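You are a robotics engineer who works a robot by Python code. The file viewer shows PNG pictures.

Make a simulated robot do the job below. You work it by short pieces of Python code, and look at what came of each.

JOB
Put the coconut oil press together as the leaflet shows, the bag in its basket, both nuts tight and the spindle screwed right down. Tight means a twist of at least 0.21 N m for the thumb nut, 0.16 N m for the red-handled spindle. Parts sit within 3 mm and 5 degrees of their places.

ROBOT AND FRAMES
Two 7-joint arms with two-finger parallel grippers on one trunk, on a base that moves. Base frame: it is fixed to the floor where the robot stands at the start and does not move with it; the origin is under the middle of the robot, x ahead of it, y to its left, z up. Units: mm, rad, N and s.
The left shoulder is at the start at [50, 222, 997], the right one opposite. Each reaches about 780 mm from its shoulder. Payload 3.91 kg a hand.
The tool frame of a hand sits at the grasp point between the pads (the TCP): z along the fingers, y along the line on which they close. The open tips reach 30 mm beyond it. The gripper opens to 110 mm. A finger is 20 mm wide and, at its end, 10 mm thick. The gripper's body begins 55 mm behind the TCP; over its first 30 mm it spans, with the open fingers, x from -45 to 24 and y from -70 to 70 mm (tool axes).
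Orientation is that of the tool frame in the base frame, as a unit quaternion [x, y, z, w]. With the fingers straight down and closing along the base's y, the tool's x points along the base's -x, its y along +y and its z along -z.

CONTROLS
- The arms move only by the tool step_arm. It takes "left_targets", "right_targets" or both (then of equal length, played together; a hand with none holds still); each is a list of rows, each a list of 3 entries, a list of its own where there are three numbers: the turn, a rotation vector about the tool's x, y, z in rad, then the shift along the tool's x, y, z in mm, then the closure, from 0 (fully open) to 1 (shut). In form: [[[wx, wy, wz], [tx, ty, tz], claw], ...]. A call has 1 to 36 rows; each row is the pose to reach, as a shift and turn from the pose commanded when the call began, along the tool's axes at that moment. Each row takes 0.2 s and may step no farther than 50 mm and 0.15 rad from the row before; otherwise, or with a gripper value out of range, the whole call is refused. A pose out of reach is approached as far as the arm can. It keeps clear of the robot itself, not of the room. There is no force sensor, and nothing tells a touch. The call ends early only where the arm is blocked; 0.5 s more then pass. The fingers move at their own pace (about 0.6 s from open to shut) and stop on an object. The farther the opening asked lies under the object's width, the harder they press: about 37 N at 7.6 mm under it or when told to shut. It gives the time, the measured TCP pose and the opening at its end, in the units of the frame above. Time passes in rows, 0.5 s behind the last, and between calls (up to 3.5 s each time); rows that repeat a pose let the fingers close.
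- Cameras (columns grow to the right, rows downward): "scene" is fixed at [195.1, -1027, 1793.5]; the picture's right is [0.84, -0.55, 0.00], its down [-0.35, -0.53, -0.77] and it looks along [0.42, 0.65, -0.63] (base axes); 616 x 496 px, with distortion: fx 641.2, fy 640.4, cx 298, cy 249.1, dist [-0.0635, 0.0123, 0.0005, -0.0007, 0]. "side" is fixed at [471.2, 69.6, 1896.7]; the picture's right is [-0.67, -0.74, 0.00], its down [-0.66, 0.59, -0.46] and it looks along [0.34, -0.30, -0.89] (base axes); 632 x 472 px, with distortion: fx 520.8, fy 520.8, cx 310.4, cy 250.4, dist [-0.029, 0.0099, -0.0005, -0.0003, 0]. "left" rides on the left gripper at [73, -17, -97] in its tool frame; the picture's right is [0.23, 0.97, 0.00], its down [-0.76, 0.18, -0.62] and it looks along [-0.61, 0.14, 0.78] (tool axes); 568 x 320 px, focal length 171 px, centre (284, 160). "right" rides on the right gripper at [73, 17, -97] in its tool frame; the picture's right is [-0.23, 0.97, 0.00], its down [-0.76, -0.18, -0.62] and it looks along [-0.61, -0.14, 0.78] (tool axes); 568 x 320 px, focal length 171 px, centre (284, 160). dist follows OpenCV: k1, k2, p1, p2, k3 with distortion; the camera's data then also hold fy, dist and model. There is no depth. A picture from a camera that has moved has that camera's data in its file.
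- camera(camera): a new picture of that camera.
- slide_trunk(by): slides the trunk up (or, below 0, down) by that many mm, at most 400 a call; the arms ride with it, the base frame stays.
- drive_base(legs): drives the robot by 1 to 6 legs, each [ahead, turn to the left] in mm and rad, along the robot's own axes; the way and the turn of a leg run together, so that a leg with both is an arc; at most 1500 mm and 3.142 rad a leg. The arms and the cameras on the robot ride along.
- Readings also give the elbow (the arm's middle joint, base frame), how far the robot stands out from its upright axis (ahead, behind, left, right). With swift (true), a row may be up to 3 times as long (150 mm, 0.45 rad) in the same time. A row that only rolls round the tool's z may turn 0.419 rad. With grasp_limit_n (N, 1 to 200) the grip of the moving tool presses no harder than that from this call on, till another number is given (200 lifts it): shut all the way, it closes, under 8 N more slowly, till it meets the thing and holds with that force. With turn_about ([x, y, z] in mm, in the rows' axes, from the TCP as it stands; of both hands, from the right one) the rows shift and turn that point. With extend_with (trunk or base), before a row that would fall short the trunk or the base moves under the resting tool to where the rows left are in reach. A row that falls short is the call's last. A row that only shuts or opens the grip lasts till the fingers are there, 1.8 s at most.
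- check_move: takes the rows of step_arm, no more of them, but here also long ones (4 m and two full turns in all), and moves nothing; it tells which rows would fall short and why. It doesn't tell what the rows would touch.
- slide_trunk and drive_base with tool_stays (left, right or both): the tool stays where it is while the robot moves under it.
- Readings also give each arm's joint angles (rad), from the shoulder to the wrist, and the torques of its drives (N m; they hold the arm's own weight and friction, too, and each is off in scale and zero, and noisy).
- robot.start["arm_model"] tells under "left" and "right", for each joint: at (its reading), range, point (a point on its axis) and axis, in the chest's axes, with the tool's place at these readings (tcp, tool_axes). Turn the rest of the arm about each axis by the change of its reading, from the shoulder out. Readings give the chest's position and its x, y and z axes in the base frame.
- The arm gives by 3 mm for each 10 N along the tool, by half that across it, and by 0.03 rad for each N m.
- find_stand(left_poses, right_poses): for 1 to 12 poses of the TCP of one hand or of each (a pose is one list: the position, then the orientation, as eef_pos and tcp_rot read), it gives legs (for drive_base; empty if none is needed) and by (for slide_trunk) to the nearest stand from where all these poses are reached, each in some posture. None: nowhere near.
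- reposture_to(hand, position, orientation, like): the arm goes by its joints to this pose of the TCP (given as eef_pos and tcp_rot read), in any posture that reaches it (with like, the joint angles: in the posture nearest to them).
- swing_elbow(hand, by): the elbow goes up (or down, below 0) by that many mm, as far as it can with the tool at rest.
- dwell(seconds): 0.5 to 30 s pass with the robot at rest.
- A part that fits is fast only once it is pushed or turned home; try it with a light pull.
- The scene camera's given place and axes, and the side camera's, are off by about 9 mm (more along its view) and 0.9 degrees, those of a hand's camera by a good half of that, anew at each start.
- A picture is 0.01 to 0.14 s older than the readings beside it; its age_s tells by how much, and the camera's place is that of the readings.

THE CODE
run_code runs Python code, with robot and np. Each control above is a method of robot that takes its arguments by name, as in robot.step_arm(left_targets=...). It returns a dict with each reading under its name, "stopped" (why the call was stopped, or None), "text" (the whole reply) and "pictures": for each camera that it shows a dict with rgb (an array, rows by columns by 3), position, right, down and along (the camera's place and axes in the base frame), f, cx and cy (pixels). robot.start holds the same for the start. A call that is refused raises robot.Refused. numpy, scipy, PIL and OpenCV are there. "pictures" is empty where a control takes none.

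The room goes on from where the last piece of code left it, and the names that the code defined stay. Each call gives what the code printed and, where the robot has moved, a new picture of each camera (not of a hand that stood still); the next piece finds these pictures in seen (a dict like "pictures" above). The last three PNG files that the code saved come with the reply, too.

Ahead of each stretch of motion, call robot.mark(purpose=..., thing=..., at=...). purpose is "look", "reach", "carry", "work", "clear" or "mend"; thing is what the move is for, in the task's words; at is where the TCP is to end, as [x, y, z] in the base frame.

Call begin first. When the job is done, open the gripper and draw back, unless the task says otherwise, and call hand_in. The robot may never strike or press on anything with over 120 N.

Request:
begin()

```text
The code runs in /workdir/runs/start0.
time_s: 0.0
left_eef_pos: [340.7, 8.7, 1174.5]
left_tcp_rot: [0.0, 1.0, 0.0, 0.0]
left_finger_gap: 109.8
left_joint angles: [2.461, 0.127, -1.553, 1.134, -0.766, 2.011, -1.937]
left_joint torques: [9.46, 2.94, 3.19, -3.46, 0.09, 0.17, -0.12]
left_elbow: [235.6, 243.5, 1226.9]
right_eef_pos: [345.5, -310.7, 1186.1]
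right_tcp_rot: [0.0, 1.0, 0.0, 0.0]
right_finger_gap: 110.1
right_joint angles: [-0.15, 2.513, 0.639, 1.307, -0.663, 2.011, -2.789]
right_joint torques: [6.19, 4.53, 4.77, -2.76, 0.04, 0.09, 0.02]
right_elbow: [103.4, -389.7, 1236.9]
trunk travel left (down, up): [-239.0, 243.0]
robot x, y, heading: [-2.1, 1.7, -0.003]
stands out: [391.0, 293.0, 302.0, 459.0]
chest position: [-0.7, 0.4, 996.9]
chest axes: [[1.0, 0.0, 0.0], [0.0, 1.0, 0.0], [0.0, 0.0, 1.0]]
at 0 s; pictures: scene, right, left, side
```

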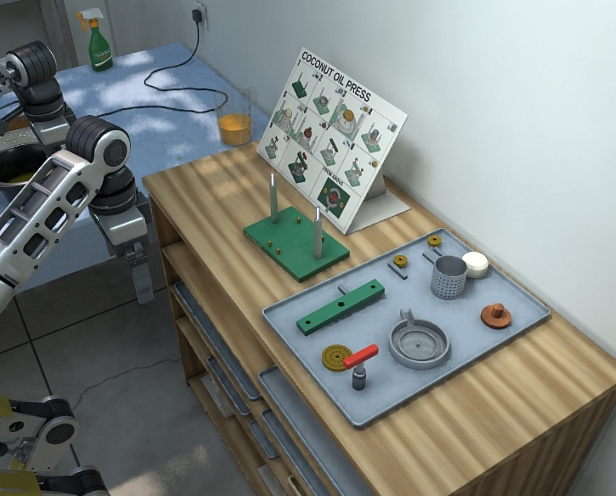

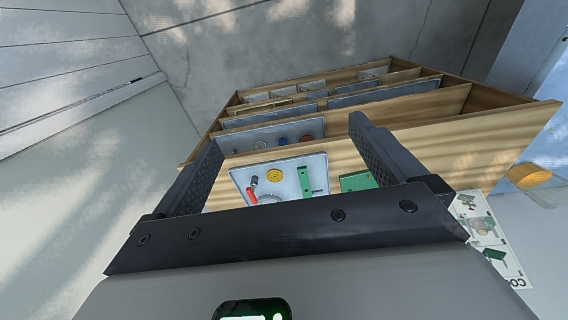

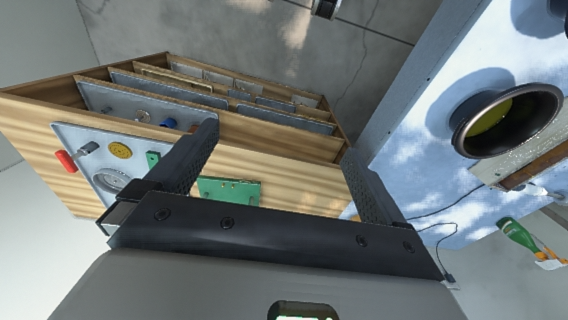

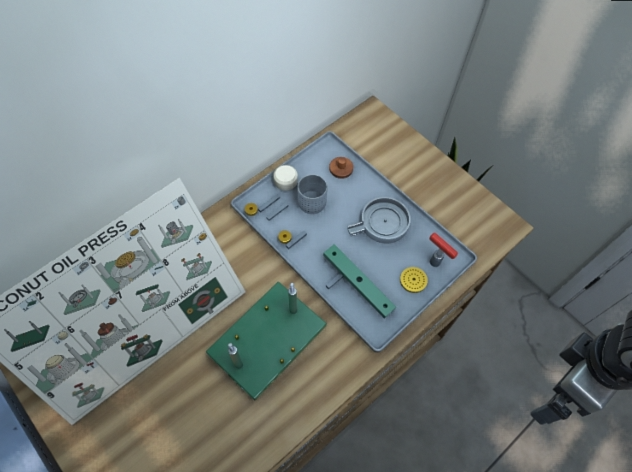

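```python
from PIL import Image
import cv2, os
print(robot.start.keys())
P=robot.start['pictures']
for k,v in P.items():
    print(k,{a:(b if a!='rgb' else b.shape) for a,b in v.items()})
    Image.fromarray(v['rgb']).save(f's_{k}.png')
print(robot.start['arm_model'])
def crop(img,box,s,name):
    im=Image.fromarray(img).crop(box); im=im.resize((im.width*s,im.height*s),Image.BICUBIC); im.save(name)
crop(P['scene']['rgb'],(240,35,430,240),5,'a.png')
crop(P['side']['rgb'],(0,170,260,430),5,'b.png')
print(os.getcwd())
```

```text
dict_keys(['stopped', 'text', 'time_s', 'left_eef_pos', 'left_tcp_rot', 'left_finger_gap', 'left_joint angles', 'left_joint torques', 'left_elbow', 'right_eef_pos', 'right_tcp_rot', 'right_finger_gap', 'right_joint angles', 'right_joint torques', 'right_elbow', 'trunk travel left (down, up)', 'robot x, y, heading', 'stands out', 'chest position', 'chest axes', 'pictures', 'arm_model'])
scene {'position': array([  195.1, -1027. ,  1793.5]), 'right': array([ 0.8364, -0.5482,  0.    ]), 'down': array([-0.3479, -0.5307, -0.7729]), 'along': array([ 0.4237,  0.6464, -0.6346]), 'f': 641.2, 'cx': 298.0, 'cy': 249.1, 'fy': 640.4, 'dist': array([-0.0635,  0.0123,  0.0005, -0.0007,  0.    ]), 'model': 'radial', 'age_s': 0.094, 'rgb': (496, 616, 3)}
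right {'position': array([ 273.8, -294.6, 1283.8]), 'right': array([ 2.267e-01,  9.739e-01, -4.000e-04]), 'down': array([ 0.7615, -0.1771,  0.6236]), 'along': array([ 0.6072, -0.1416, -0.7818]), 'f': 170.9, 'cx': 284.0, 'cy': 160.0, 'age_s': 0.104, 'rgb': (320, 568, 3)}
left {'position': array([ 267.1,   -9.2, 1271.3]), 'right': array([-2.266e-01,  9.740e-01, -6.000e-04]), 'down': array([0.7623, 0.1777, 0.6224]), 'along': array([ 0.6063,  0.1406, -0.7827]), 'f': 170.9, 'cx': 284.0, 'cy': 160.0, 'age_s': 0.126, 'rgb': (320, 568, 3)}
side {'position': array([ 471.2,   69.6, 1896.7]), 'right': array([-0.6675, -0.7446,  0.    ]), 'down': array([-0.6623,  0.5938, -0.4569]), 'along': array([ 0.3402, -0.305 , -0.8895]), 'f': 520.8, 'cx': 310.4, 'cy': 250.4, 'fy': 520.8, 'dist': array([-0.029 ,  0.0099, -0.0005, -0.0003,  0.    ]), 'model': 'radial', 'age_s': 0.104, 'rgb': (472, 632, 3)}
{'left': {'at': [2.46109, 0.12811, -1.55404, 1.13394, -0.76603, 2.00992, -1.93732], 'range': [[-1.15192, 2.96706], [-0.40143, 2.56563], [-2.56563, 2.56563], [0.03491, 2.51327], [-2.86234, 2.86234], [-2.00713, 2.00713], [-3.00197, 3.00197]], 'point': [[50.0, 157.8, 0.0], [50.0, 222.2, 0.0], [105.7, 233.7, 68.8], [237.1, 240.4, 231.6], [277.8, 173.3, 283.9], [341.4, 7.9, 367.2], [341.4, 7.9, 312.2]], 'axis': [[0.0, -1.0, 0.0], [-0.7772, 0.0, 0.6292], [-0.6241, -0.1278, -0.7709], [0.7785, -0.0166, -0.6275], [-0.3251, 0.8445, -0.4257], [0.9333, 0.3592, -0.0001], [-0.0001, 0.0005, 1.0]], 'slides': [False, False, False, False, False, False, False], 'tcp': [341.4, 7.8, 177.2], 'tool_axes': [[-1.0, -0.0008, -0.0001], [-0.0008, 1.0, -0.0005], [0.0001, -0.0005, -1.0]]}, 'right': {'at': [-0.15062, 2.51275, 0.63827, 1.30812, -0.66357, 2.00992, -2.78973], 'range': [[-1.15192, 2.96706], [-0.40143, 2.56563], [-2.56563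, 2.56563], [0.03491, 2.51327], [-2.86234, 2.86234], [-2.00713, 2.00713], [-3.00197, 3.00197]], 'point': [[50.0, -157.8, 0.0], [50.0, -222.2, 0.0], [60.8, -274.8, 71.4], [103.0, -387.7, 242.5], [179.2, -372.7, 296.0], [345.5, -311.5, 379.4], [345.6, -311.6, 324.4]], 'axis': [[0.0, -1.0, 0.0], [-0.9887, 0.0, 0.15], [0.1213, -0.5883, 0.7995], [-0.5182, 0.6495, 0.5565], [0.8491, 0.3125, 0.4259], [-0.3449, 0.9386, -0.001], [0.0011, -0.0006, -1.0]], 'slides': [False, False, False, False, False, False, False], 'tcp': [345.7, -311.7, 189.4], 'tool_axes': [[-1.0, -0.0003, -0.0011], [-0.0003, 1.0, -0.0006], [0.0011, -0.0006, -1.0]]}}
/workdir/runs/start0
at 0 s; pictures: s_side.png, a.png, b.png
```

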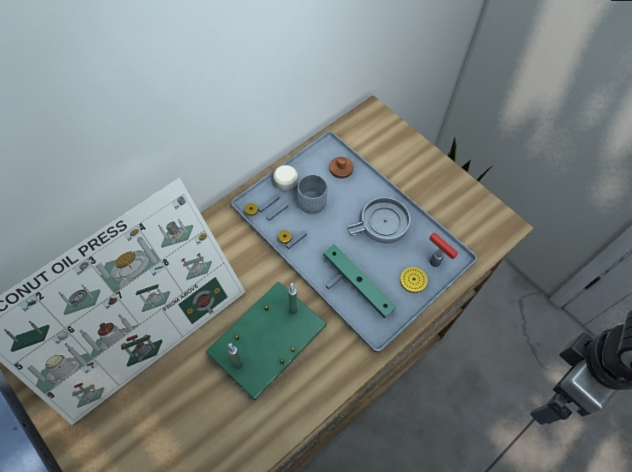

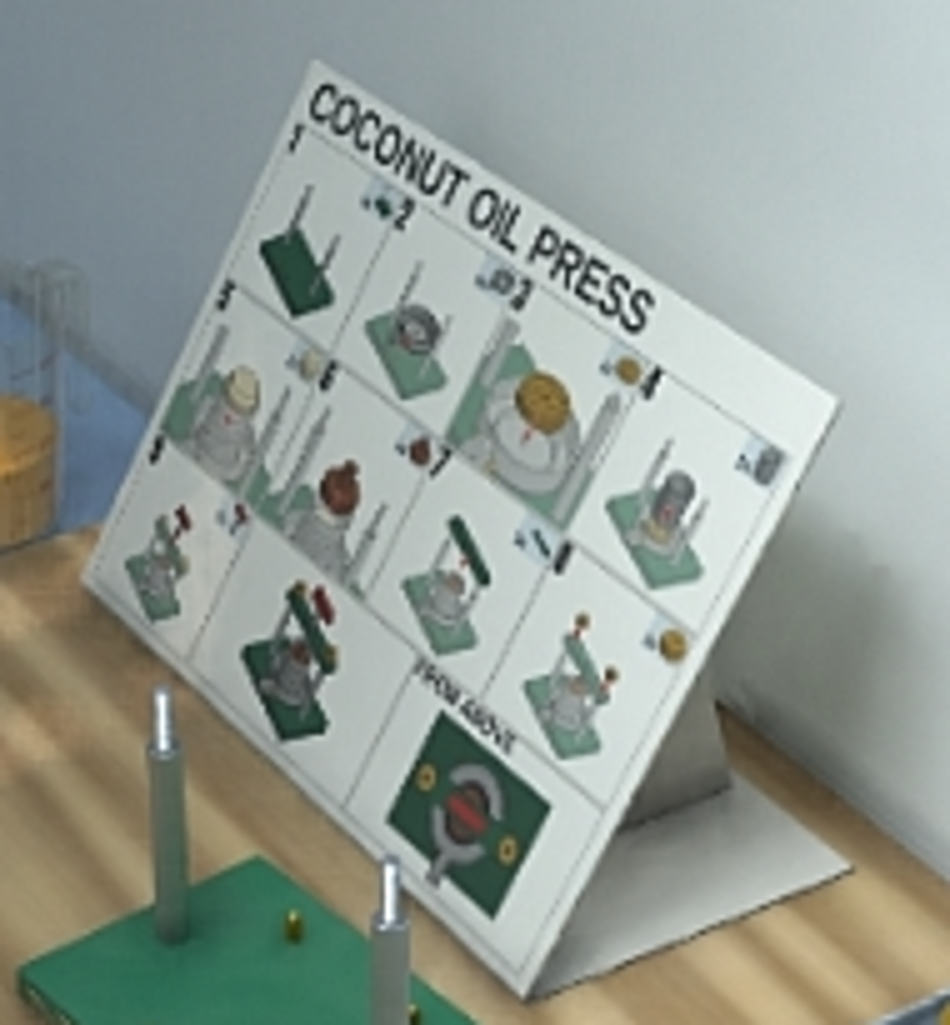

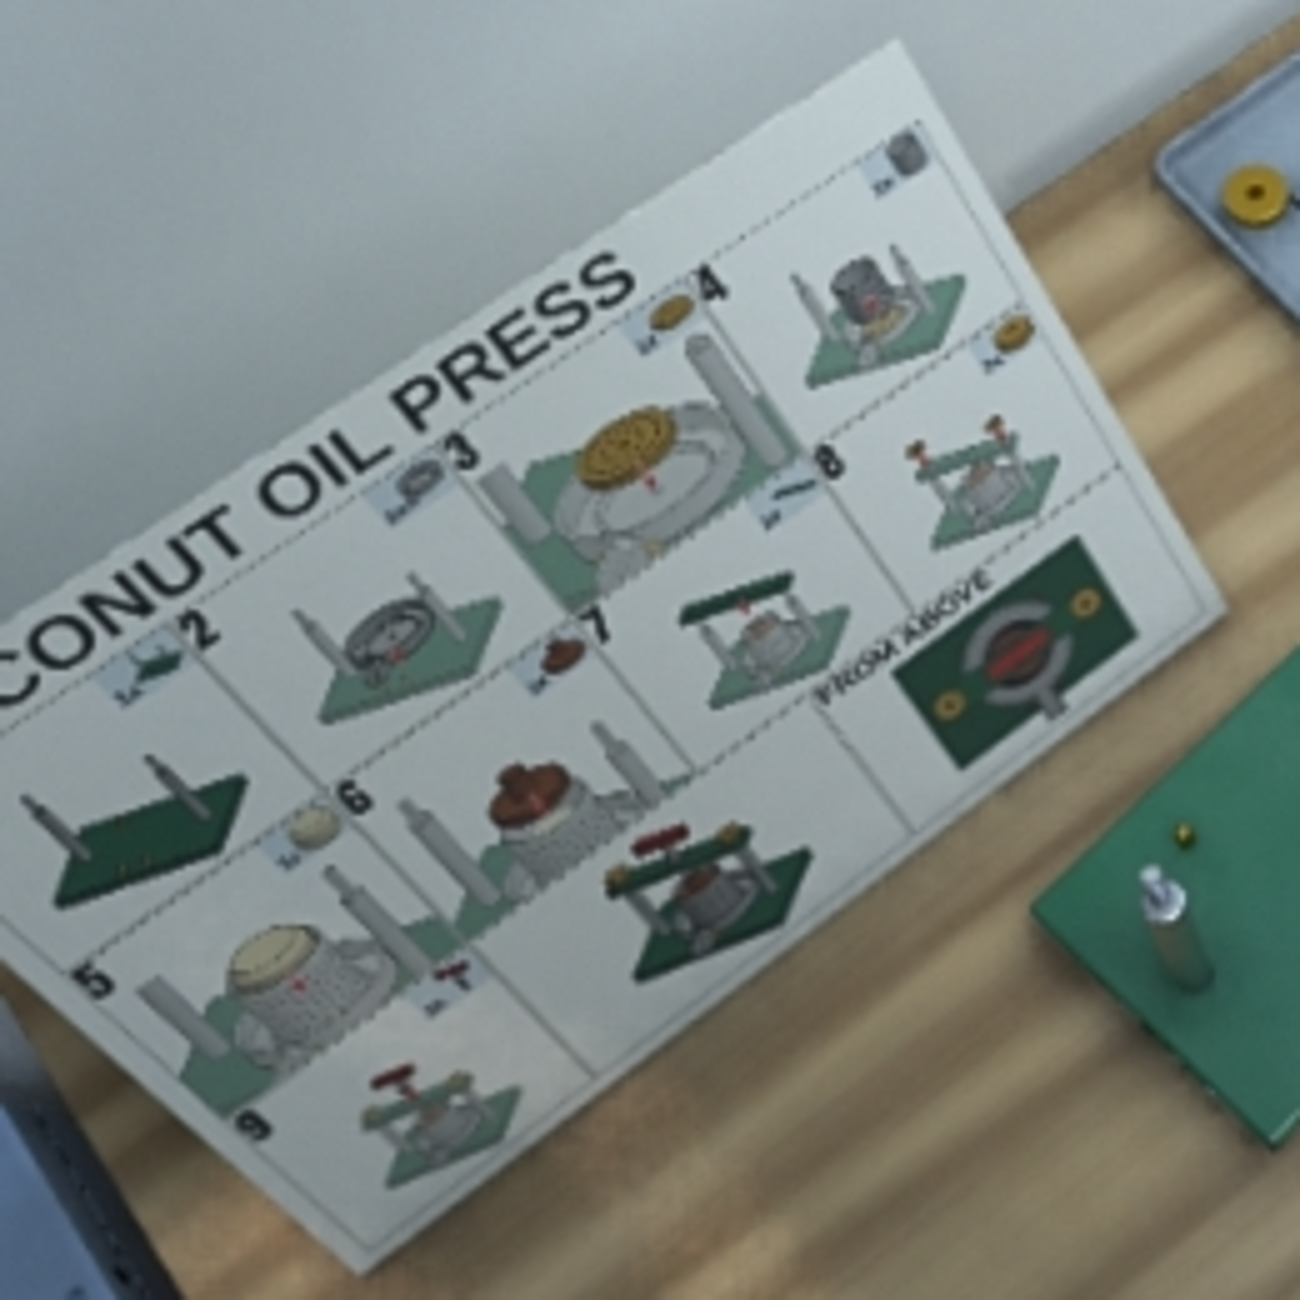

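```python
def avg(cam,n=8):
    ims=[];d=None
    for i in range(n):
        r=robot.camera(camera=cam); d=r['pictures'][cam]; ims.append(d['rgb'].astype(float))
    d=dict(d); d['rgb']=np.clip(np.mean(ims,0),0,255).astype(np.uint8); 
    return d
SC=avg('scene');SD=avg('side')
def crop(img,box,s,name):
    im=Image.fromarray(img).crop(box); im=im.resize((im.width*s,im.height*s),Image.LANCZOS); im.save(name)
crop(SC['rgb'],(230,160,560,430),4,'a.png')
crop(SD['rgb'],(195,120,490,410),4,'b.png')
```

```text
at 0 s; pictures: a.png, b.png
```

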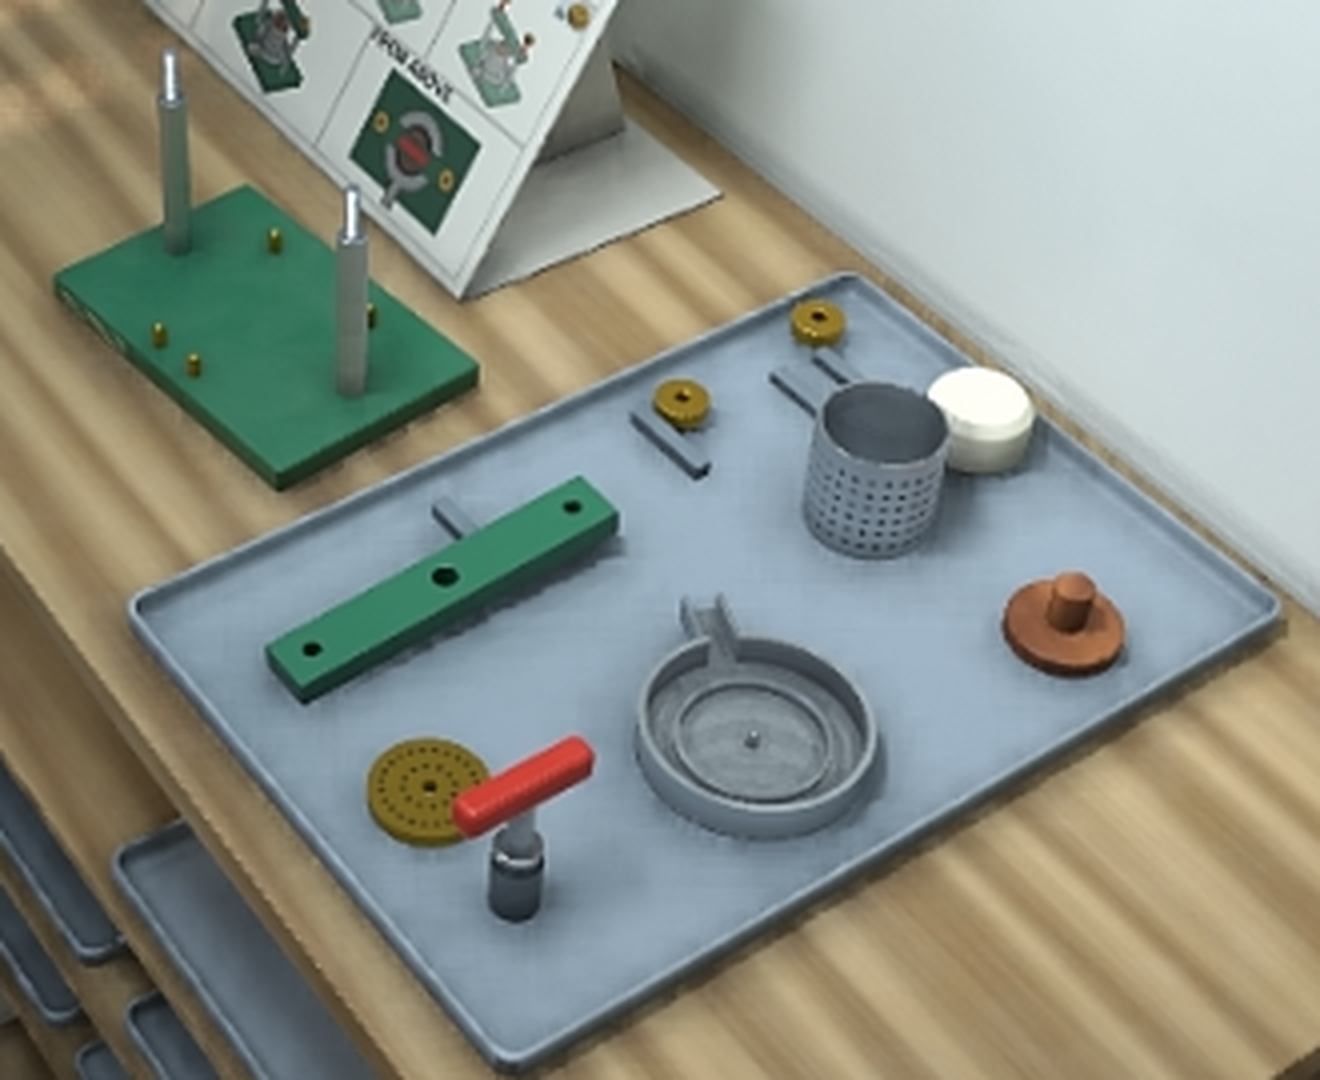

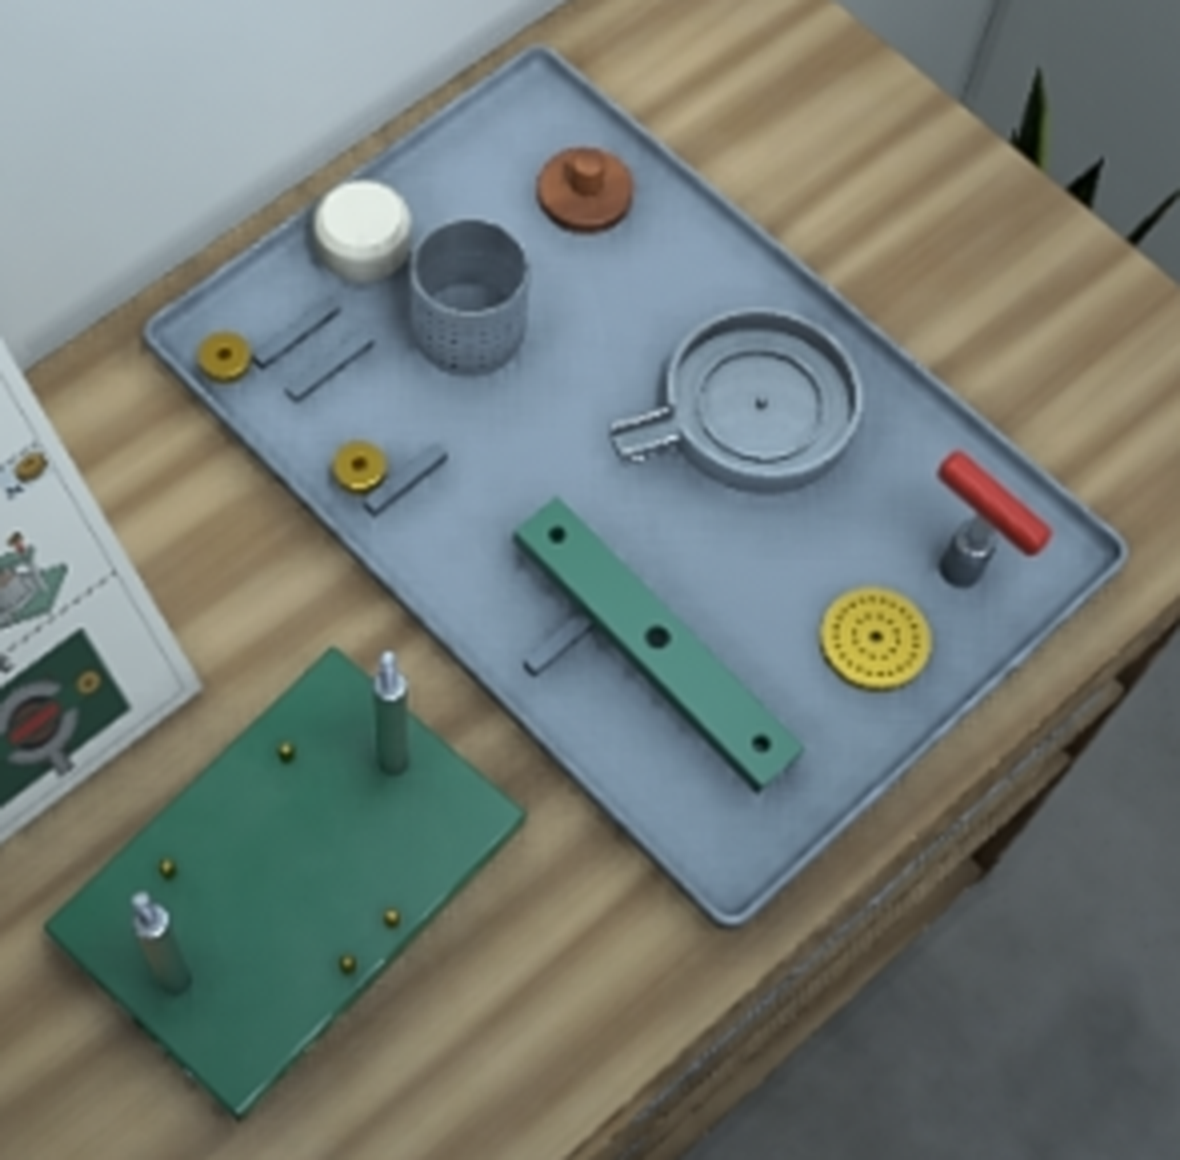

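```python
from scipy.spatial.transform import Rotation as Rot
from scipy.optimize import least_squares
np.set_printoptions(precision=2,suppress=True,linewidth=150)
def camR(c):
    M=np.array([c['right'],c['down'],c['along']],float)
    u,s,vt=np.linalg.svd(M); return u@vt
def K(c): return np.array([[c['f'],0,c['cx']],[0,c.get('fy',c['f']),c['cy']],[0,0,1.]])
def ray(c,uv):
    d=c.get('dist',np.zeros(5))
    p=cv2.undistortPoints(np.array([[uv]],float),K(c),np.array(d,float))[0,0]
    v=camR(c).T@np.array([p[0],p[1],1]); return np.array(c['position'],float),v/np.linalg.norm(v)
def proj(c,X):
    X=np.atleast_2d(np.array(X,float)); R=camR(c)
    Y=(X-c['position'])@R.T
    p,_=cv2.projectPoints(Y,np.zeros(3),np.zeros(3),K(c),np.array(c.get('dist',np.zeros(5)),float))
    return p[:,0,:]
def tri(obs):
    A=np.zeros((3,3));b=np.zeros(3);rs=[]
    for c,uv in obs:
        o,d=ray(c,uv);M=np.eye(3)-np.outer(d,d);A+=M;b+=M@o;rs.append((o,d))
    X=np.linalg.solve(A,b)
    return X,[np.linalg.norm(np.cross(X-o,d)) for o,d in rs]
def onz(c,uv,z):
    o,d=ray(c,uv);return o+d*(z-o[2])/d[2]
def uc(p,box,s): return (box[0]+(p[0]+.5)/s-.5,box[1]+(p[1]+.5)/s-.5)
pts={'postLtop':((170,54),(141,898)),'postRtop':((352,190),(388,657)),'postLbase':((177,248),(176,980)),'postRbase':((351,388),(394,762)),
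'pinBL':((275,233),(167,865)),'pinBR':((371,307),(287,748)),'pinFL':((159,327),(348,961)),'pinFR':((194,358),(392,914)),
'cBL':((245,185),(47,930)),'cFL':((55,277),(238,1112)),'cFR':((278,474),(525,815)),'cBR':((477,367),(332,648)),
'barN':((312,649),(762,743)),'barC':((444,576),(657,636)),'barF':((571,507),(557,534)),
'nut1':((682,397),(359,464)),'nut2':((819,317),(224,354)),'panpin':((753,735),(762,402)),'plate':((429,786),(876,636)),
'plunger':((1074,585),(587,163)),'bag':((980,397),(362,214)),'basket':((884,421),(469,266)),'hN':((468,812),(1035,538)),'hF':((580,757),(954,467)),
'tNL':((134,605),(728,920)),'tFL':((848,275),(147,330)),'tFR':((1279,605),(540,47)),'tNR':((508,1062),(1124,552)),'spout':((702,600),(620,440))}
OBS={k:(uc(a,(230,160),4),uc(b,(195,120),4)) for k,(a,b) in pts.items()}
T0={}
for k,(a,b) in OBS.items():
    X,e=tri([(SC,a),(SD,b)]);T0[k]=X;print(k,X,np.round(e,1))
```

```text
postLtop [ 776.05   -9.17 1036.39] [17.7 17.7]
postRtop [ 790.99 -162.78 1031.84] [16.8 16.8]
postLbase [776.83  -7.9  904.4 ] [18.2 18.2]
postRbase [ 792.44 -161.63  899.6 ] [18.2 18.2]
pinBL [822.47 -39.81 915.2 ] [19. 19.]
pinBR [ 831.05 -123.63  912.64] [18.9 18.9]
pinFL [725.35 -74.43 914.18] [17.5 17.5]
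pinFR [ 728.85 -105.7   912.19] [17.1 17.1]
cBL [841.    23.08 903.44] [20.4 20.4]
cFL [707.29   9.85 902.77] [17.2 17.2]
cFR [ 726.51 -192.65  894.71] [16.6 16.6]
cBR [ 863.84 -180.54  894.29] [17.9 17.9]
barN [ 671.63 -308.64  896.48] [15. 15.]
barC [ 749.68 -308.75  902.8 ] [15.5 15.5]
barF [ 827.54 -309.27  908.67] [16.5 16.5]
nut1 [ 938.85 -263.74  895.39] [18.6 18.6]
nut2 [1045.91 -253.98  895.43] [20.1 20.1]
panpin [ 818.95 -462.13  884.63] [16. 16.]
plate [ 675.15 -402.06  884.35] [14.3 14.3]
plunger [ 995.88 -491.7   909.26] [17.8 17.8]
bag [1055.12 -367.38  913.44] [18.5 18.5]
basket [ 971.7  -375.62  942.8 ] [18.3 18.3]
hN [ 644.03 -470.55  953.49] [13.1 13.1]
hF [ 701.29 -472.2   952.81] [14.8 14.8]
tNL [ 618.05 -230.41  891.34] [14.9 14.9]
tFL [1089.51 -232.06  892.46] [19.8 19.8]
tFR [1092.78 -545.25  885.76] [18.1 18.1]
tNR [ 617.55 -541.5   880.26] [12.5 12.5]
spout [ 853.69 -383.19  889.33] [16.5 16.5]
at 0 s; pictures: none, as the robot has not moved
```

```python
RC=avg('right');LC=avg('left')
crop(RC['rgb'],(200,130,400,220),7,'a.png')
crop(LC['rgb'],(30,100,290,230),6,'b.png')
```

```text
at 0 s; pictures: a.png, b.png
```

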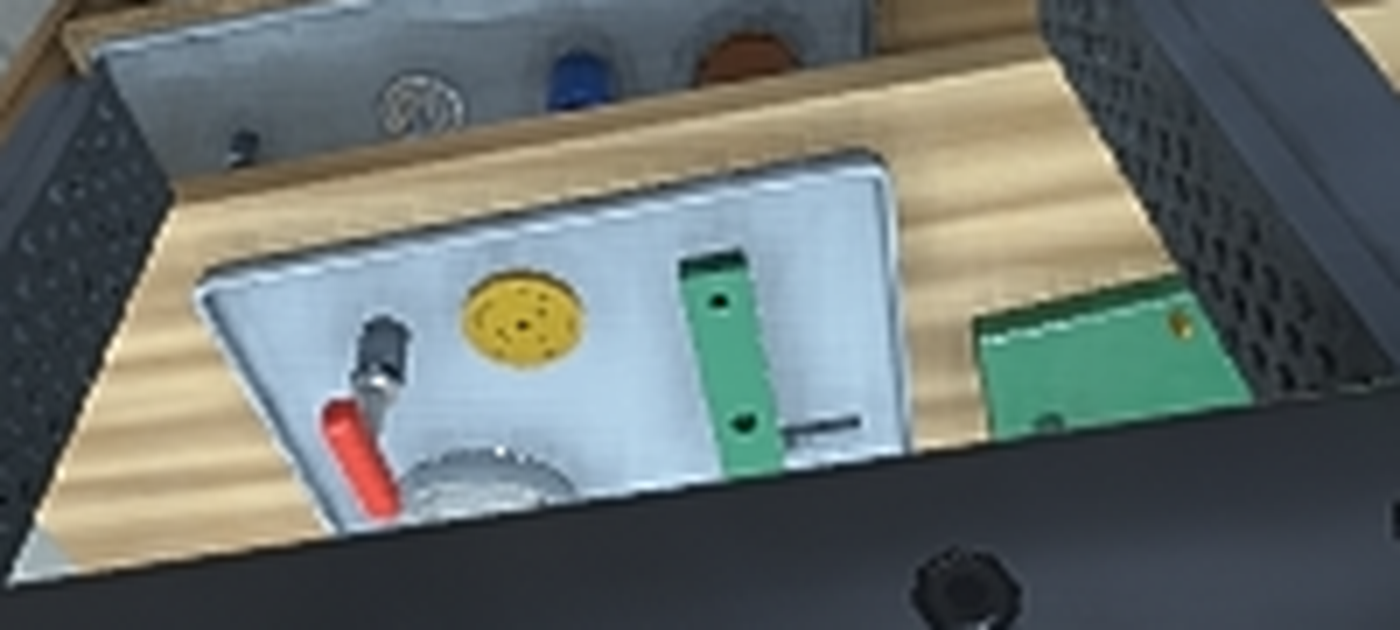

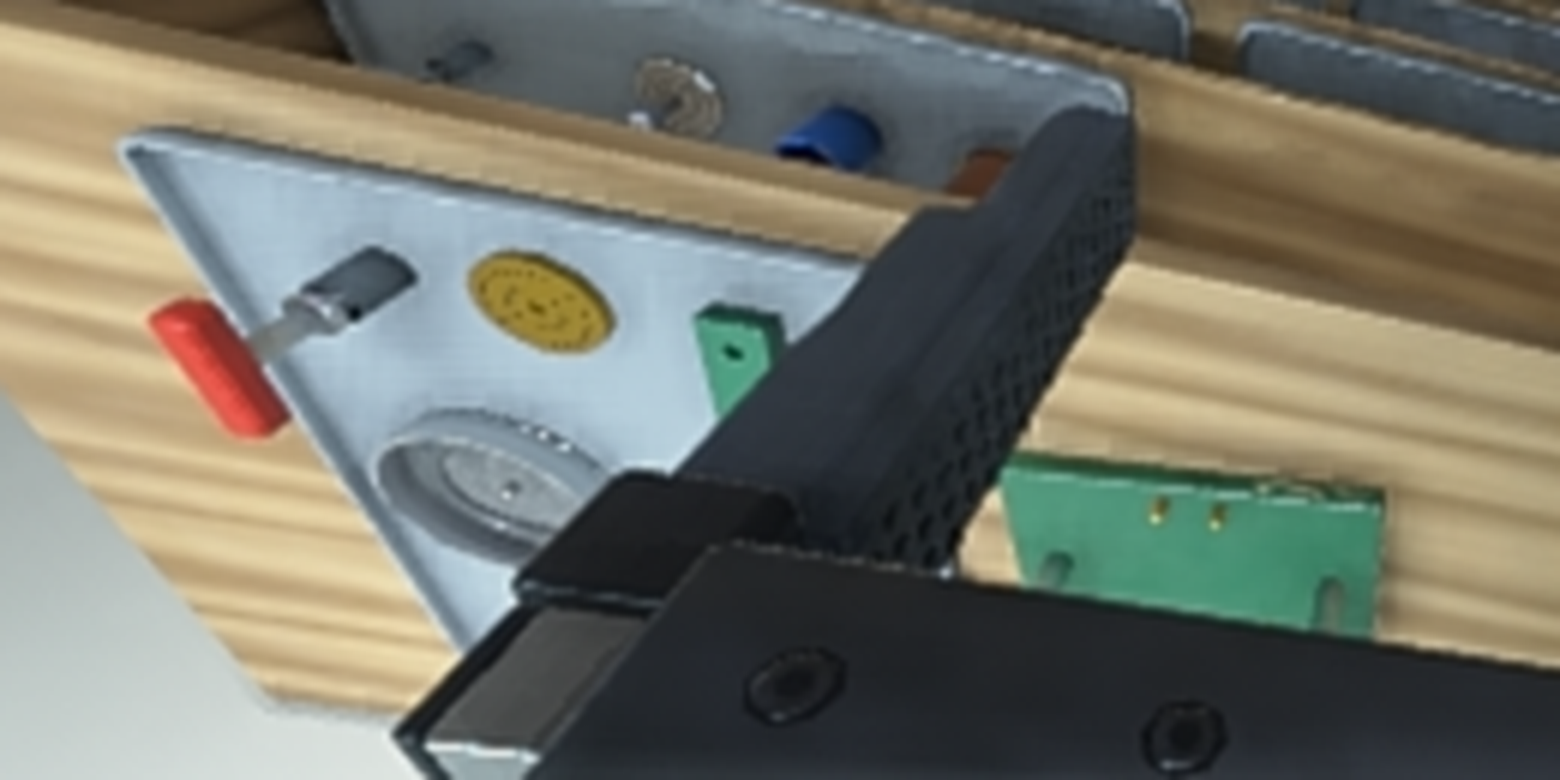

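```python
crop(SC['rgb'],(0,30,200,320),4,'a.png')
crop(SD['rgb'],(500,300,632,450),8,'b.png')
crop(RC['rgb'],(0,0,568,320),3,'c.png')
for s in (1,-1):
    for nm,p in (('R',[345.5,-310.7,1186.1]),('L',[340.7,8.7,1174.5])):
        X=np.array(p)+[0,s*60,-30]
        print(nm,s,proj(SC,X),proj(SD,X),proj(RC if nm=='R' else LC,X))
```

```text
R 1 [[100.89 267.72]] [[543.59 417.76]] [[357.59 119.13]]
L 1 [[ 40.78 179.14]] [[382.55 603.72]] [[349.42 150.1 ]]
R -1 [[130.6  314.85]] [[593.46 360.46]] [[219.9  147.19]]
L -1 [[ 60.07 210.69]] [[448.4  529.58]] [[212.63 122.47]]
at 0 s; pictures: a.png, b.png, c.png
```

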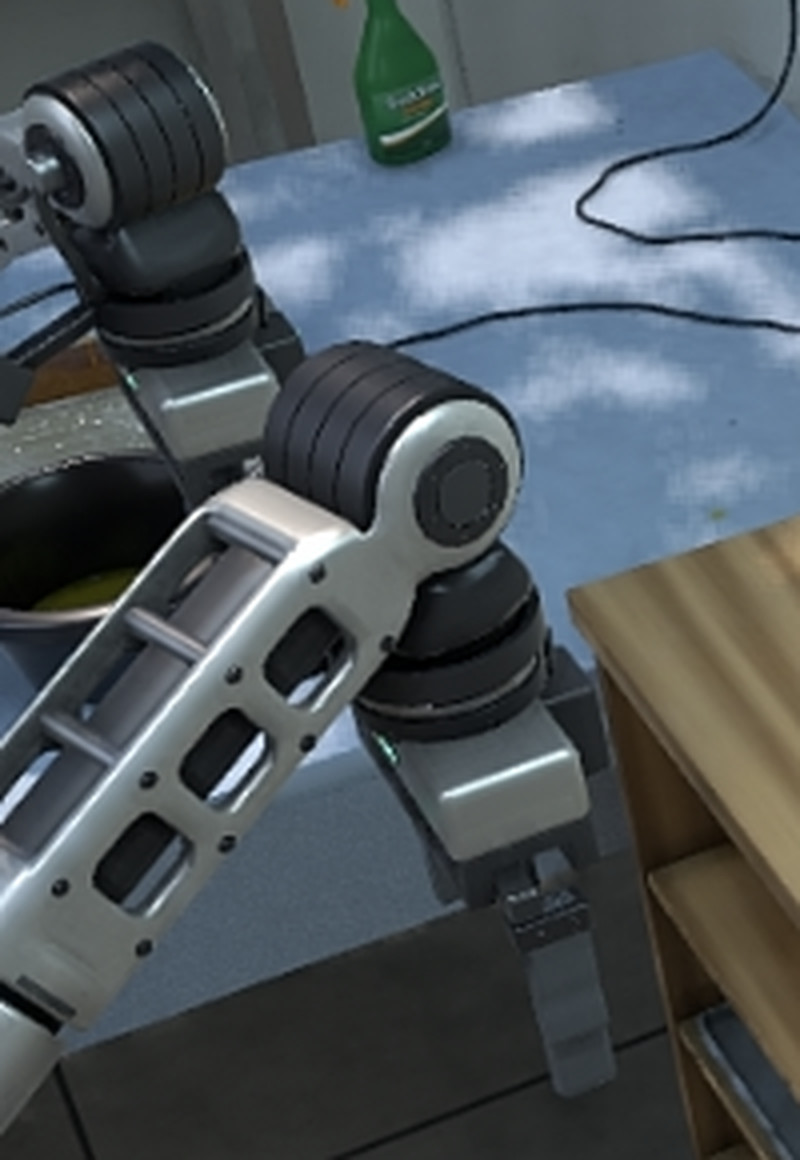

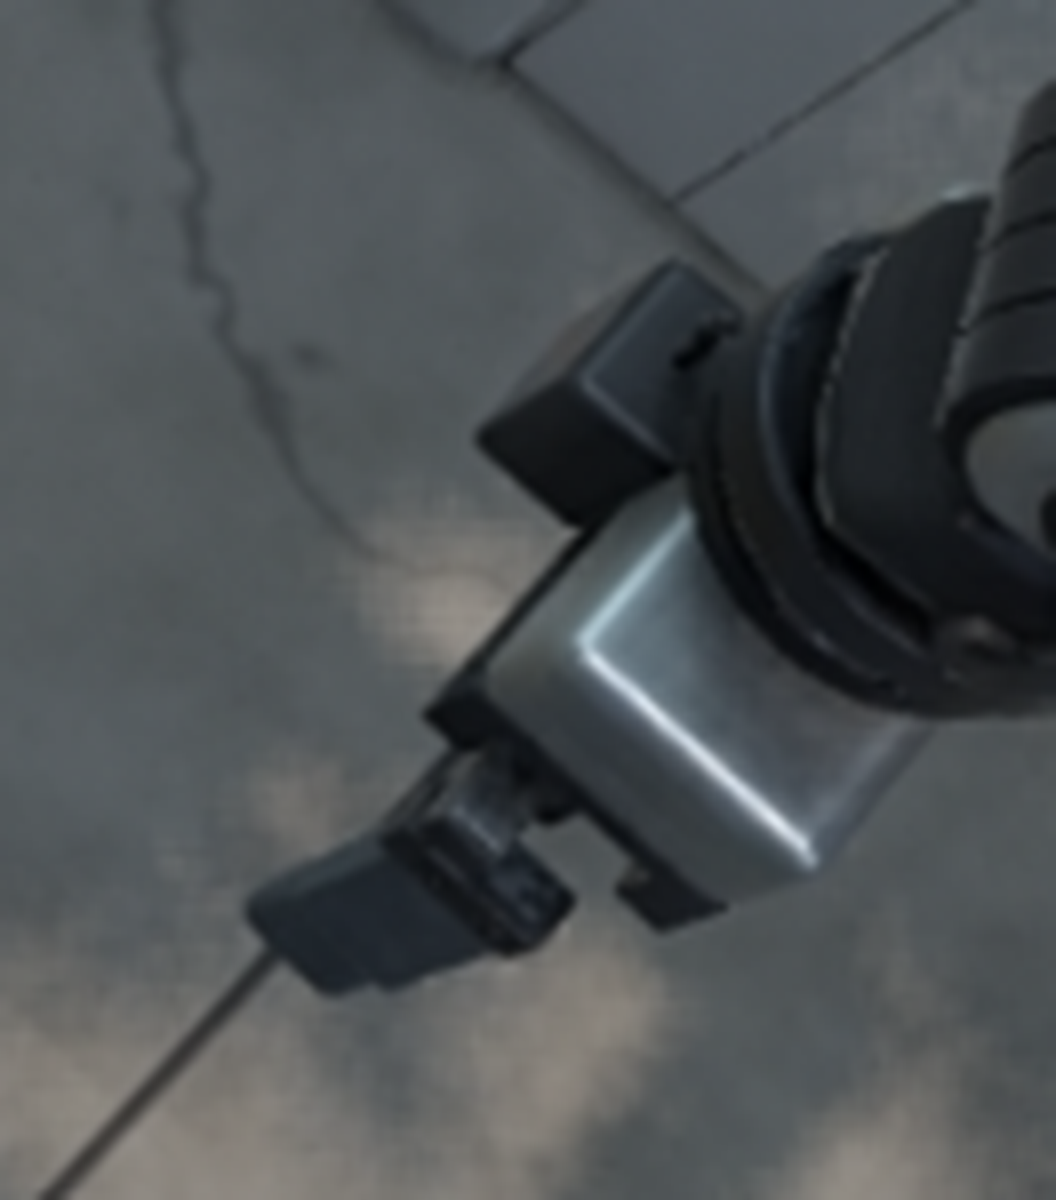

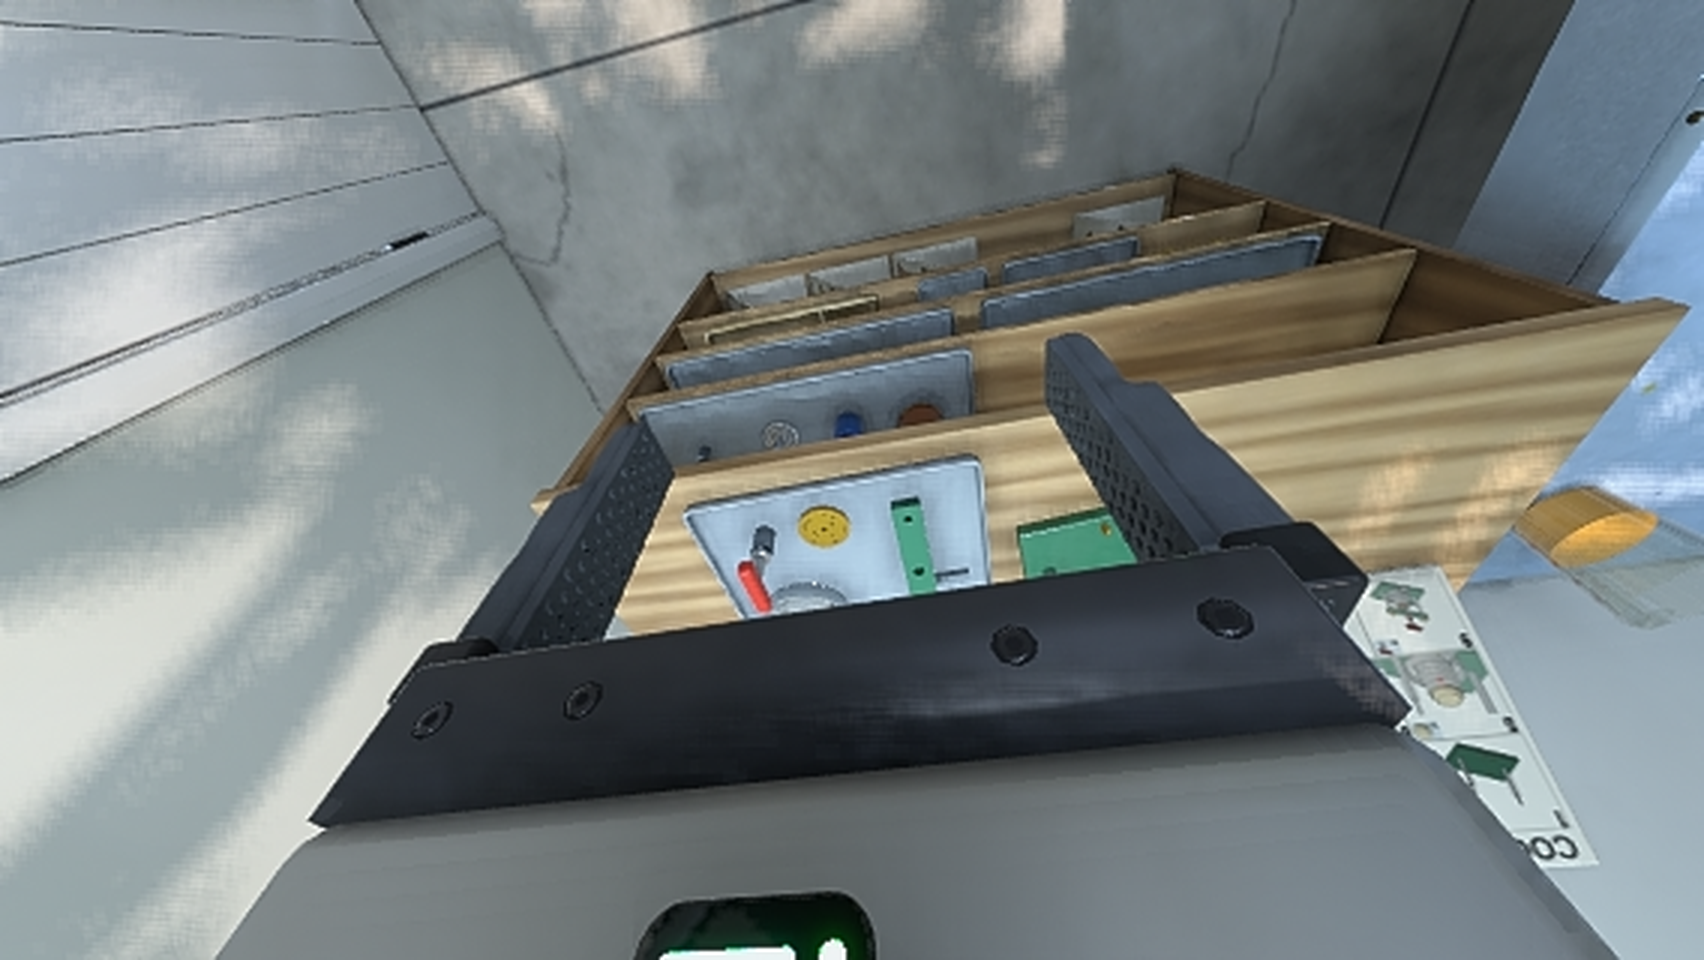

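```python
def adj(c,p):
    # p: 3 rot (cam axes, rad), 3 trans (cam axes, mm)
    R=camR(c); R2=Rot.from_rotvec(p[:3]).as_matrix()@R
    d=dict(c); d['position']=np.array(c['position'])+R.T@p[3:6]; d['right'],d['down'],d['along']=R2; return d
obs=[]  # (camname, camdict, point, uv, sigma)
for k,(a,b) in OBS.items():
    s=0.8 if k in('spout','hN','hF','bag','basket','plunger','tNL','tFL','tFR','tNR','postLbase','postRbase') else 0.4
    obs+= [('scene',SC,k,a,s),('side',SD,k,b,s)]
for k,p in {'plate':(522,325),'barN':(719,301),'barC':(744,424),'tNR':(205,288),'tNL':(880,170),'cFR':(980,338),'pinFR':(1183,328)}.items():
    obs.append(('right',RC,k,uc(p,(200,130),7),0.5))
for k,p in {'plate':(537,308),'barN':(733,352),'tNR':(128,148),'panpin':(512,490),'pinFR':(1158,517),'pinFL':(1216,521),'cFL':(1384,503)}.items():
    obs.append(('left',LC,k,uc(p,(30,100),6),0.5))
obs+=[('scene',SC,'tabNL',uc((570,592),(0,30),4),.7),('right',RC,'tabNL',uc((1689,308),(0,0),3),.7),
      ('right',RC,'tabNR',uc((531,503),(0,0),3),1),('side',SD,'tabNR',(533,230),1),('side',SD,'tabFR',(374,95),1),('scene',SC,'tabFR',(616,357),3)]
fixed={'fA':np.array([345.5,-310.7+65,1156.1]),'fB':np.array([345.5,-310.7-65,1156.1]),
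       'fC':np.array([335.5,-310.7+55,1156.1]),'fD':np.array([355.5,-310.7+55,1156.1])}
obs+=[('side',SD,'fA',(535.6,418.7),1),('scene',SC,'fB',(146.1,302.1),1),('right',RC,'fC',uc((1047,341),(0,0),3),1.5),('right',RC,'fD',uc((1046,400),(0,0),3),1.5)]
T0['tabNL']=np.array([590,300,870.]);T0['tabNR']=np.array([590,-750,870.]);T0['tabFR']=np.array([1100,-750,870.])
cams=['scene','side','right','left']
def BA(obs,T0,fixed,extra=None,x0c=None,verbose=True):
    names=[k for k in T0 if any(o[2]==k for o in obs)]
    def unpack(x):
        return {c:x[6*i:6*i+6]*np.array([.001]*3+[1]*3) for i,c in enumerate(cams)},{**{k:x[24+3*i:27+3*i] for i,k in enumerate(names)},**fixed}
    groups={}
    for o in obs: groups.setdefault(id(o[1]),[]).append(o)
    def f(x):
        C,X=unpack(x);r=[]
        for g in groups.values():
            c=adj(g[0][1],C[g[0][0]])
            pr=proj(c,[X[o[2]] for o in g])
            r+=list(((pr-np.array([o[3] for o in g]))/np.array([[o[4]] for o in g])).ravel())
        for c in cams:
            k=1 if c in('scene','side') else .55
            r+=list(C[c][:3]/(0.011*k))+list(C[c][3:]/(np.array([6,6,10])*k))
        if extra: r+=extra(X)
        return np.array(r)
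    x0=np.concatenate([np.zeros(24) if x0c is None else np.concatenate([x0c[c]/np.array([.001]*3+[1]*3) for c in cams])]+[T0[k] for k in names])
    s=least_squares(f,x0,loss='soft_l1',f_scale=2)
    C,X=unpack(s.x)
    if verbose:
        for c in cams: print(c,np.degrees(C[c][:3]),C[c][3:])
        for o in obs:
            e=proj(adj(o[1],C[o[0]]),X[o[2]])[0]-o[3]
            if np.linalg.norm(e)>2*o[4]: print('res',o[0],o[2],e)
    cov=np.linalg.inv(s.jac.T@s.jac); sd=np.sqrt(np.diag(cov))
    return C,X,{k:sd[24+3*i:27+3*i] for i,k in enumerate(names)}
def extra0(X):
    r=[]
    for g in (['postLtop','postRtop'],['cBL','cFL','cFR','cBR','postLbase','postRbase'],['pinBL','pinBR','pinFL','pinFR'],['tNL','tFL','tFR','tNR'],['tabNL','tabNR','tabFR']):
        m=np.mean([X[k][2] for k in g]); r+=[(X[k][2]-m)/.3 for k in g]
    for a in 'LR': r+=list((X[f'post{a}top']-X[f'post{a}base'])[:2]/.3)
    return r
CAL,X,S=BA(obs,T0,fixed,extra0)
for k in S: print(k,X[k],S[k])
```

```text
scene [ 1.59  1.09 -0.3 ] [-1.26 -2.59  0.91]
side [ 0.09 -0.74 -0.11] [-1.69 -1.06  0.71]
right [ 0.15 -0.21 -0.06] [ 2.16 -2.76  0.98]
left [-0.04  0.16  0.08] [ 0.63 -1.63 -1.75]
res scene tabFR [5.68 5.11]
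postLtop [ 760.27  -13.27 1010.31] [3.31 2.55 2.47]
postRtop [ 774.15 -169.39 1010.32] [3.2  2.16 2.45]
postLbase [760.25 -13.22 873.33] [3.32 2.57 3.25]
postRbase [ 774.16 -169.36  873.34] [3.22 2.18 3.25]
pinBL [804.85 -45.32 888.02] [3.73 2.7  3.13]
pinBR [ 812.78 -130.46  888.03] [3.69 2.49 3.13]
pinFL [707.04 -80.63 888.07] [3.03 2.31 3.12]
pinFR [ 710.08 -112.53  887.98] [3.01 2.19 3.12]
cBL [823.94  18.9  873.31] [3.99 3.04 3.26]
cFL [689.28   5.61 873.32] [3.08 2.64 3.24]
cFR [ 707.04 -200.8   873.27] [2.95 2.06 3.23]
cBR [ 844.2  -188.42  873.2 ] [3.9  2.54 3.25]
barN [ 651.48 -318.01  878.32] [2.53 1.93 3.01]
barC [ 729.84 -317.94  884.42] [3.04 2.14 3.12]
barF [ 807.91 -317.98  889.67] [3.54 2.4  3.18]
nut1 [ 919.26 -271.9   874.34] [4.38 2.74 3.49]
nut2 [1025.96 -261.8   873.66] [5.19 3.1  3.7 ]
panpin [ 798.36 -471.59  868.92] [3.6  2.72 3.4 ]
plate [ 654.45 -412.14  868.61] [2.61 2.15 3.13]
plunger [ 974.67 -500.09  893.92] [5.07 3.57 4.03]
bag [1034.25 -375.39  894.78] [5.46 3.47 4.12]
basket [ 951.79 -383.74  925.1 ] [4.74 3.18 3.73]
hN [ 624.19 -480.37  940.89] [2.59 2.48 3.19]
hF [ 681.7  -481.81  939.79] [2.96 2.65 3.29]
tNL [ 598.29 -239.13  870.28] [2.43 1.92 3.26]
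tFL [1069.22 -239.72  870.25] [5.72 3.51 3.27]
tFR [1070.38 -553.2   870.26] [5.81 4.06 3.27]
tNR [ 596.98 -551.19  870.22] [2.55 2.73 3.25]
spout [ 833.36 -392.3   871.94] [4.02 2.88 3.93]
tabNL [572.27 332.61 873.74] [ 4.9  10.38  6.62]
tabNR [ 550.24 -702.9   873.73] [3.55 6.01 6.61]
tabFR [1077.59 -717.24  873.79] [7.31 6.7  6.61]
at 0 s; pictures: none, as the robot has not moved
```

```python
obs=[o for o in obs if o[2] not in('tabFR','tabNR')]
def extra0(X):
    r=[]
    for g in (['postLtop','postRtop'],['cBL','cFL','cFR','cBR','postLbase','postRbase'],['pinBL','pinBR','pinFL','pinFR'],['tNL','tFL','tFR','tNR']):
        m=np.mean([X[k][2] for k in g]); r+=[(X[k][2]-m)/.3 for k in g]
    for a in 'LR': r+=list((X[f'post{a}top']-X[f'post{a}base'])[:2]/.3)
    return r
CAL,X,S=BA(obs,T0,fixed,extra0)
for k in S: print(k,X[k],S[k])
def cal(name,c): return adj(c,CAL[name])
from PIL import ImageDraw
def topview(c,ctr,z,half,ppm,grid=10,circles=()):
    n=int(2*half*ppm); g=(np.arange(n)+.5)/ppm-half
    # image up = +x, image left = +y
    XX,YY=np.meshgrid(ctr[0]-g,ctr[1]-g,indexing='ij')
    uv=proj(c,np.c_[XX.ravel(),YY.ravel(),np.full(n*n,z)]).astype(np.float32).reshape(n,n,2)
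    im=Image.fromarray(cv2.remap(c['rgb'],uv[...,0],uv[...,1],cv2.INTER_CUBIC))
    d=ImageDraw.Draw(im)
    P=lambda x,y:((ctr[1]-y+half)*ppm-.5,(ctr[0]-x+half)*ppm-.5)
    if grid:
        for x in np.arange(np.ceil((ctr[0]-half)/grid)*grid,ctr[0]+half,grid):
            for y in np.arange(np.ceil((ctr[1]-half)/grid)*grid,ctr[1]+half,grid):
                u,v=P(x,y); d.point((u,v),fill=(255,0,255)); d.point((u+1,v),fill=(255,0,255))
            if x%(2*grid)==0: d.text((0,P(x,0)[1]-5),str(int(x)),fill=(255,255,0))
        for y in np.arange(np.ceil((ctr[1]-half)/grid/2)*grid*2,ctr[1]+half,grid*2): d.text((P(0,y)[0]-12,0),str(int(y)),fill=(255,255,0))
    for (x,y,r) in circles:
        u,v=P(x,y); d.ellipse((u-r*ppm,v-r*ppm,u+r*ppm,v+r*ppm),outline=(255,0,0))
    return im
def row(ims,name,cols=None):
    cols=cols or len(ims); w=max(i.width for i in ims);h=max(i.height for i in ims)
    o=Image.new('RGB',(w*cols,h*((len(ims)+cols-1)//cols)))
    for k,i in enumerate(ims): o.paste(i,(k%cols*w,k//cols*h))
    o.save(name)
sc,sd=cal('scene',SC),cal('side',SD)
row([topview(c,(800,-460),z,90,4) for z in (865,882) for c in (sc,sd)],'a.png',2)
```

```text
scene [ 1.54  0.98 -0.27] [-3.04 -1.78  1.51]
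side [-0.02 -0.75 -0.17] [-1.86 -0.21  0.21]
right [ 0.17 -0.18  0.07] [ 1.54 -2.4  -1.08]
left [-0.    0.21  0.08] [ 0.57 -1.19 -2.21]
postLtop [ 760.95  -13.77 1010.85] [3.34 2.56 2.46]
postRtop [ 774.69 -169.89 1010.87] [3.22 2.17 2.44]
postLbase [760.94 -13.73 874.04] [3.36 2.58 3.24]
postRbase [ 774.71 -169.87  874.05] [3.23 2.19 3.24]
pinBL [805.64 -45.93 888.72] [3.76 2.71 3.13]
pinBR [ 813.49 -131.06  888.73] [3.72 2.5  3.13]
pinFL [707.78 -81.16 888.76] [3.06 2.32 3.12]
pinFR [ 710.74 -112.99  888.67] [3.03 2.19 3.12]
cBL [824.8   18.25 874.03] [4.03 3.05 3.25]
cFL [690.11   5.06 874.02] [3.12 2.65 3.24]
cFR [ 707.63 -201.28  873.98] [2.96 2.06 3.23]
cBR [ 844.87 -189.06  873.92] [3.91 2.54 3.24]
barN [ 651.93 -318.52  879.11] [2.53 1.93 3.02]
barC [ 730.29 -318.46  885.27] [3.04 2.15 3.12]
barF [ 808.31 -318.56  890.67] [3.55 2.41 3.19]
nut1 [ 919.7  -272.6   875.49] [4.39 2.75 3.5 ]
nut2 [1026.38 -262.6   874.97] [5.21 3.12 3.71]
panpin [ 798.55 -472.12  870.14] [3.61 2.72 3.41]
plate [ 654.77 -412.65  869.6 ] [2.61 2.16 3.14]
plunger [ 974.7  -500.74  895.36] [5.08 3.58 4.04]
bag [1034.47 -376.14  896.18] [5.47 3.49 4.13]
basket [ 952.   -384.4   926.33] [4.75 3.2  3.73]
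hN [ 624.37 -480.73  941.76] [2.6  2.48 3.2 ]
hF [ 681.84 -482.21  940.73] [2.96 2.65 3.3 ]
tNL [ 598.54 -239.64  871.31] [2.42 1.92 3.26]
tFL [1069.82 -240.52  871.3 ] [5.74 3.53 3.28]
tFR [1070.67 -553.87  871.31] [5.83 4.08 3.28]
tNR [ 597.15 -551.77  871.27] [2.55 2.73 3.26]
spout [ 833.66 -392.89  873.1 ] [4.03 2.89 3.94]
tabNL [584.97 365.62 851.41] [ 8.54 21.37 14.46]
at 0 s; pictures: a.png
```

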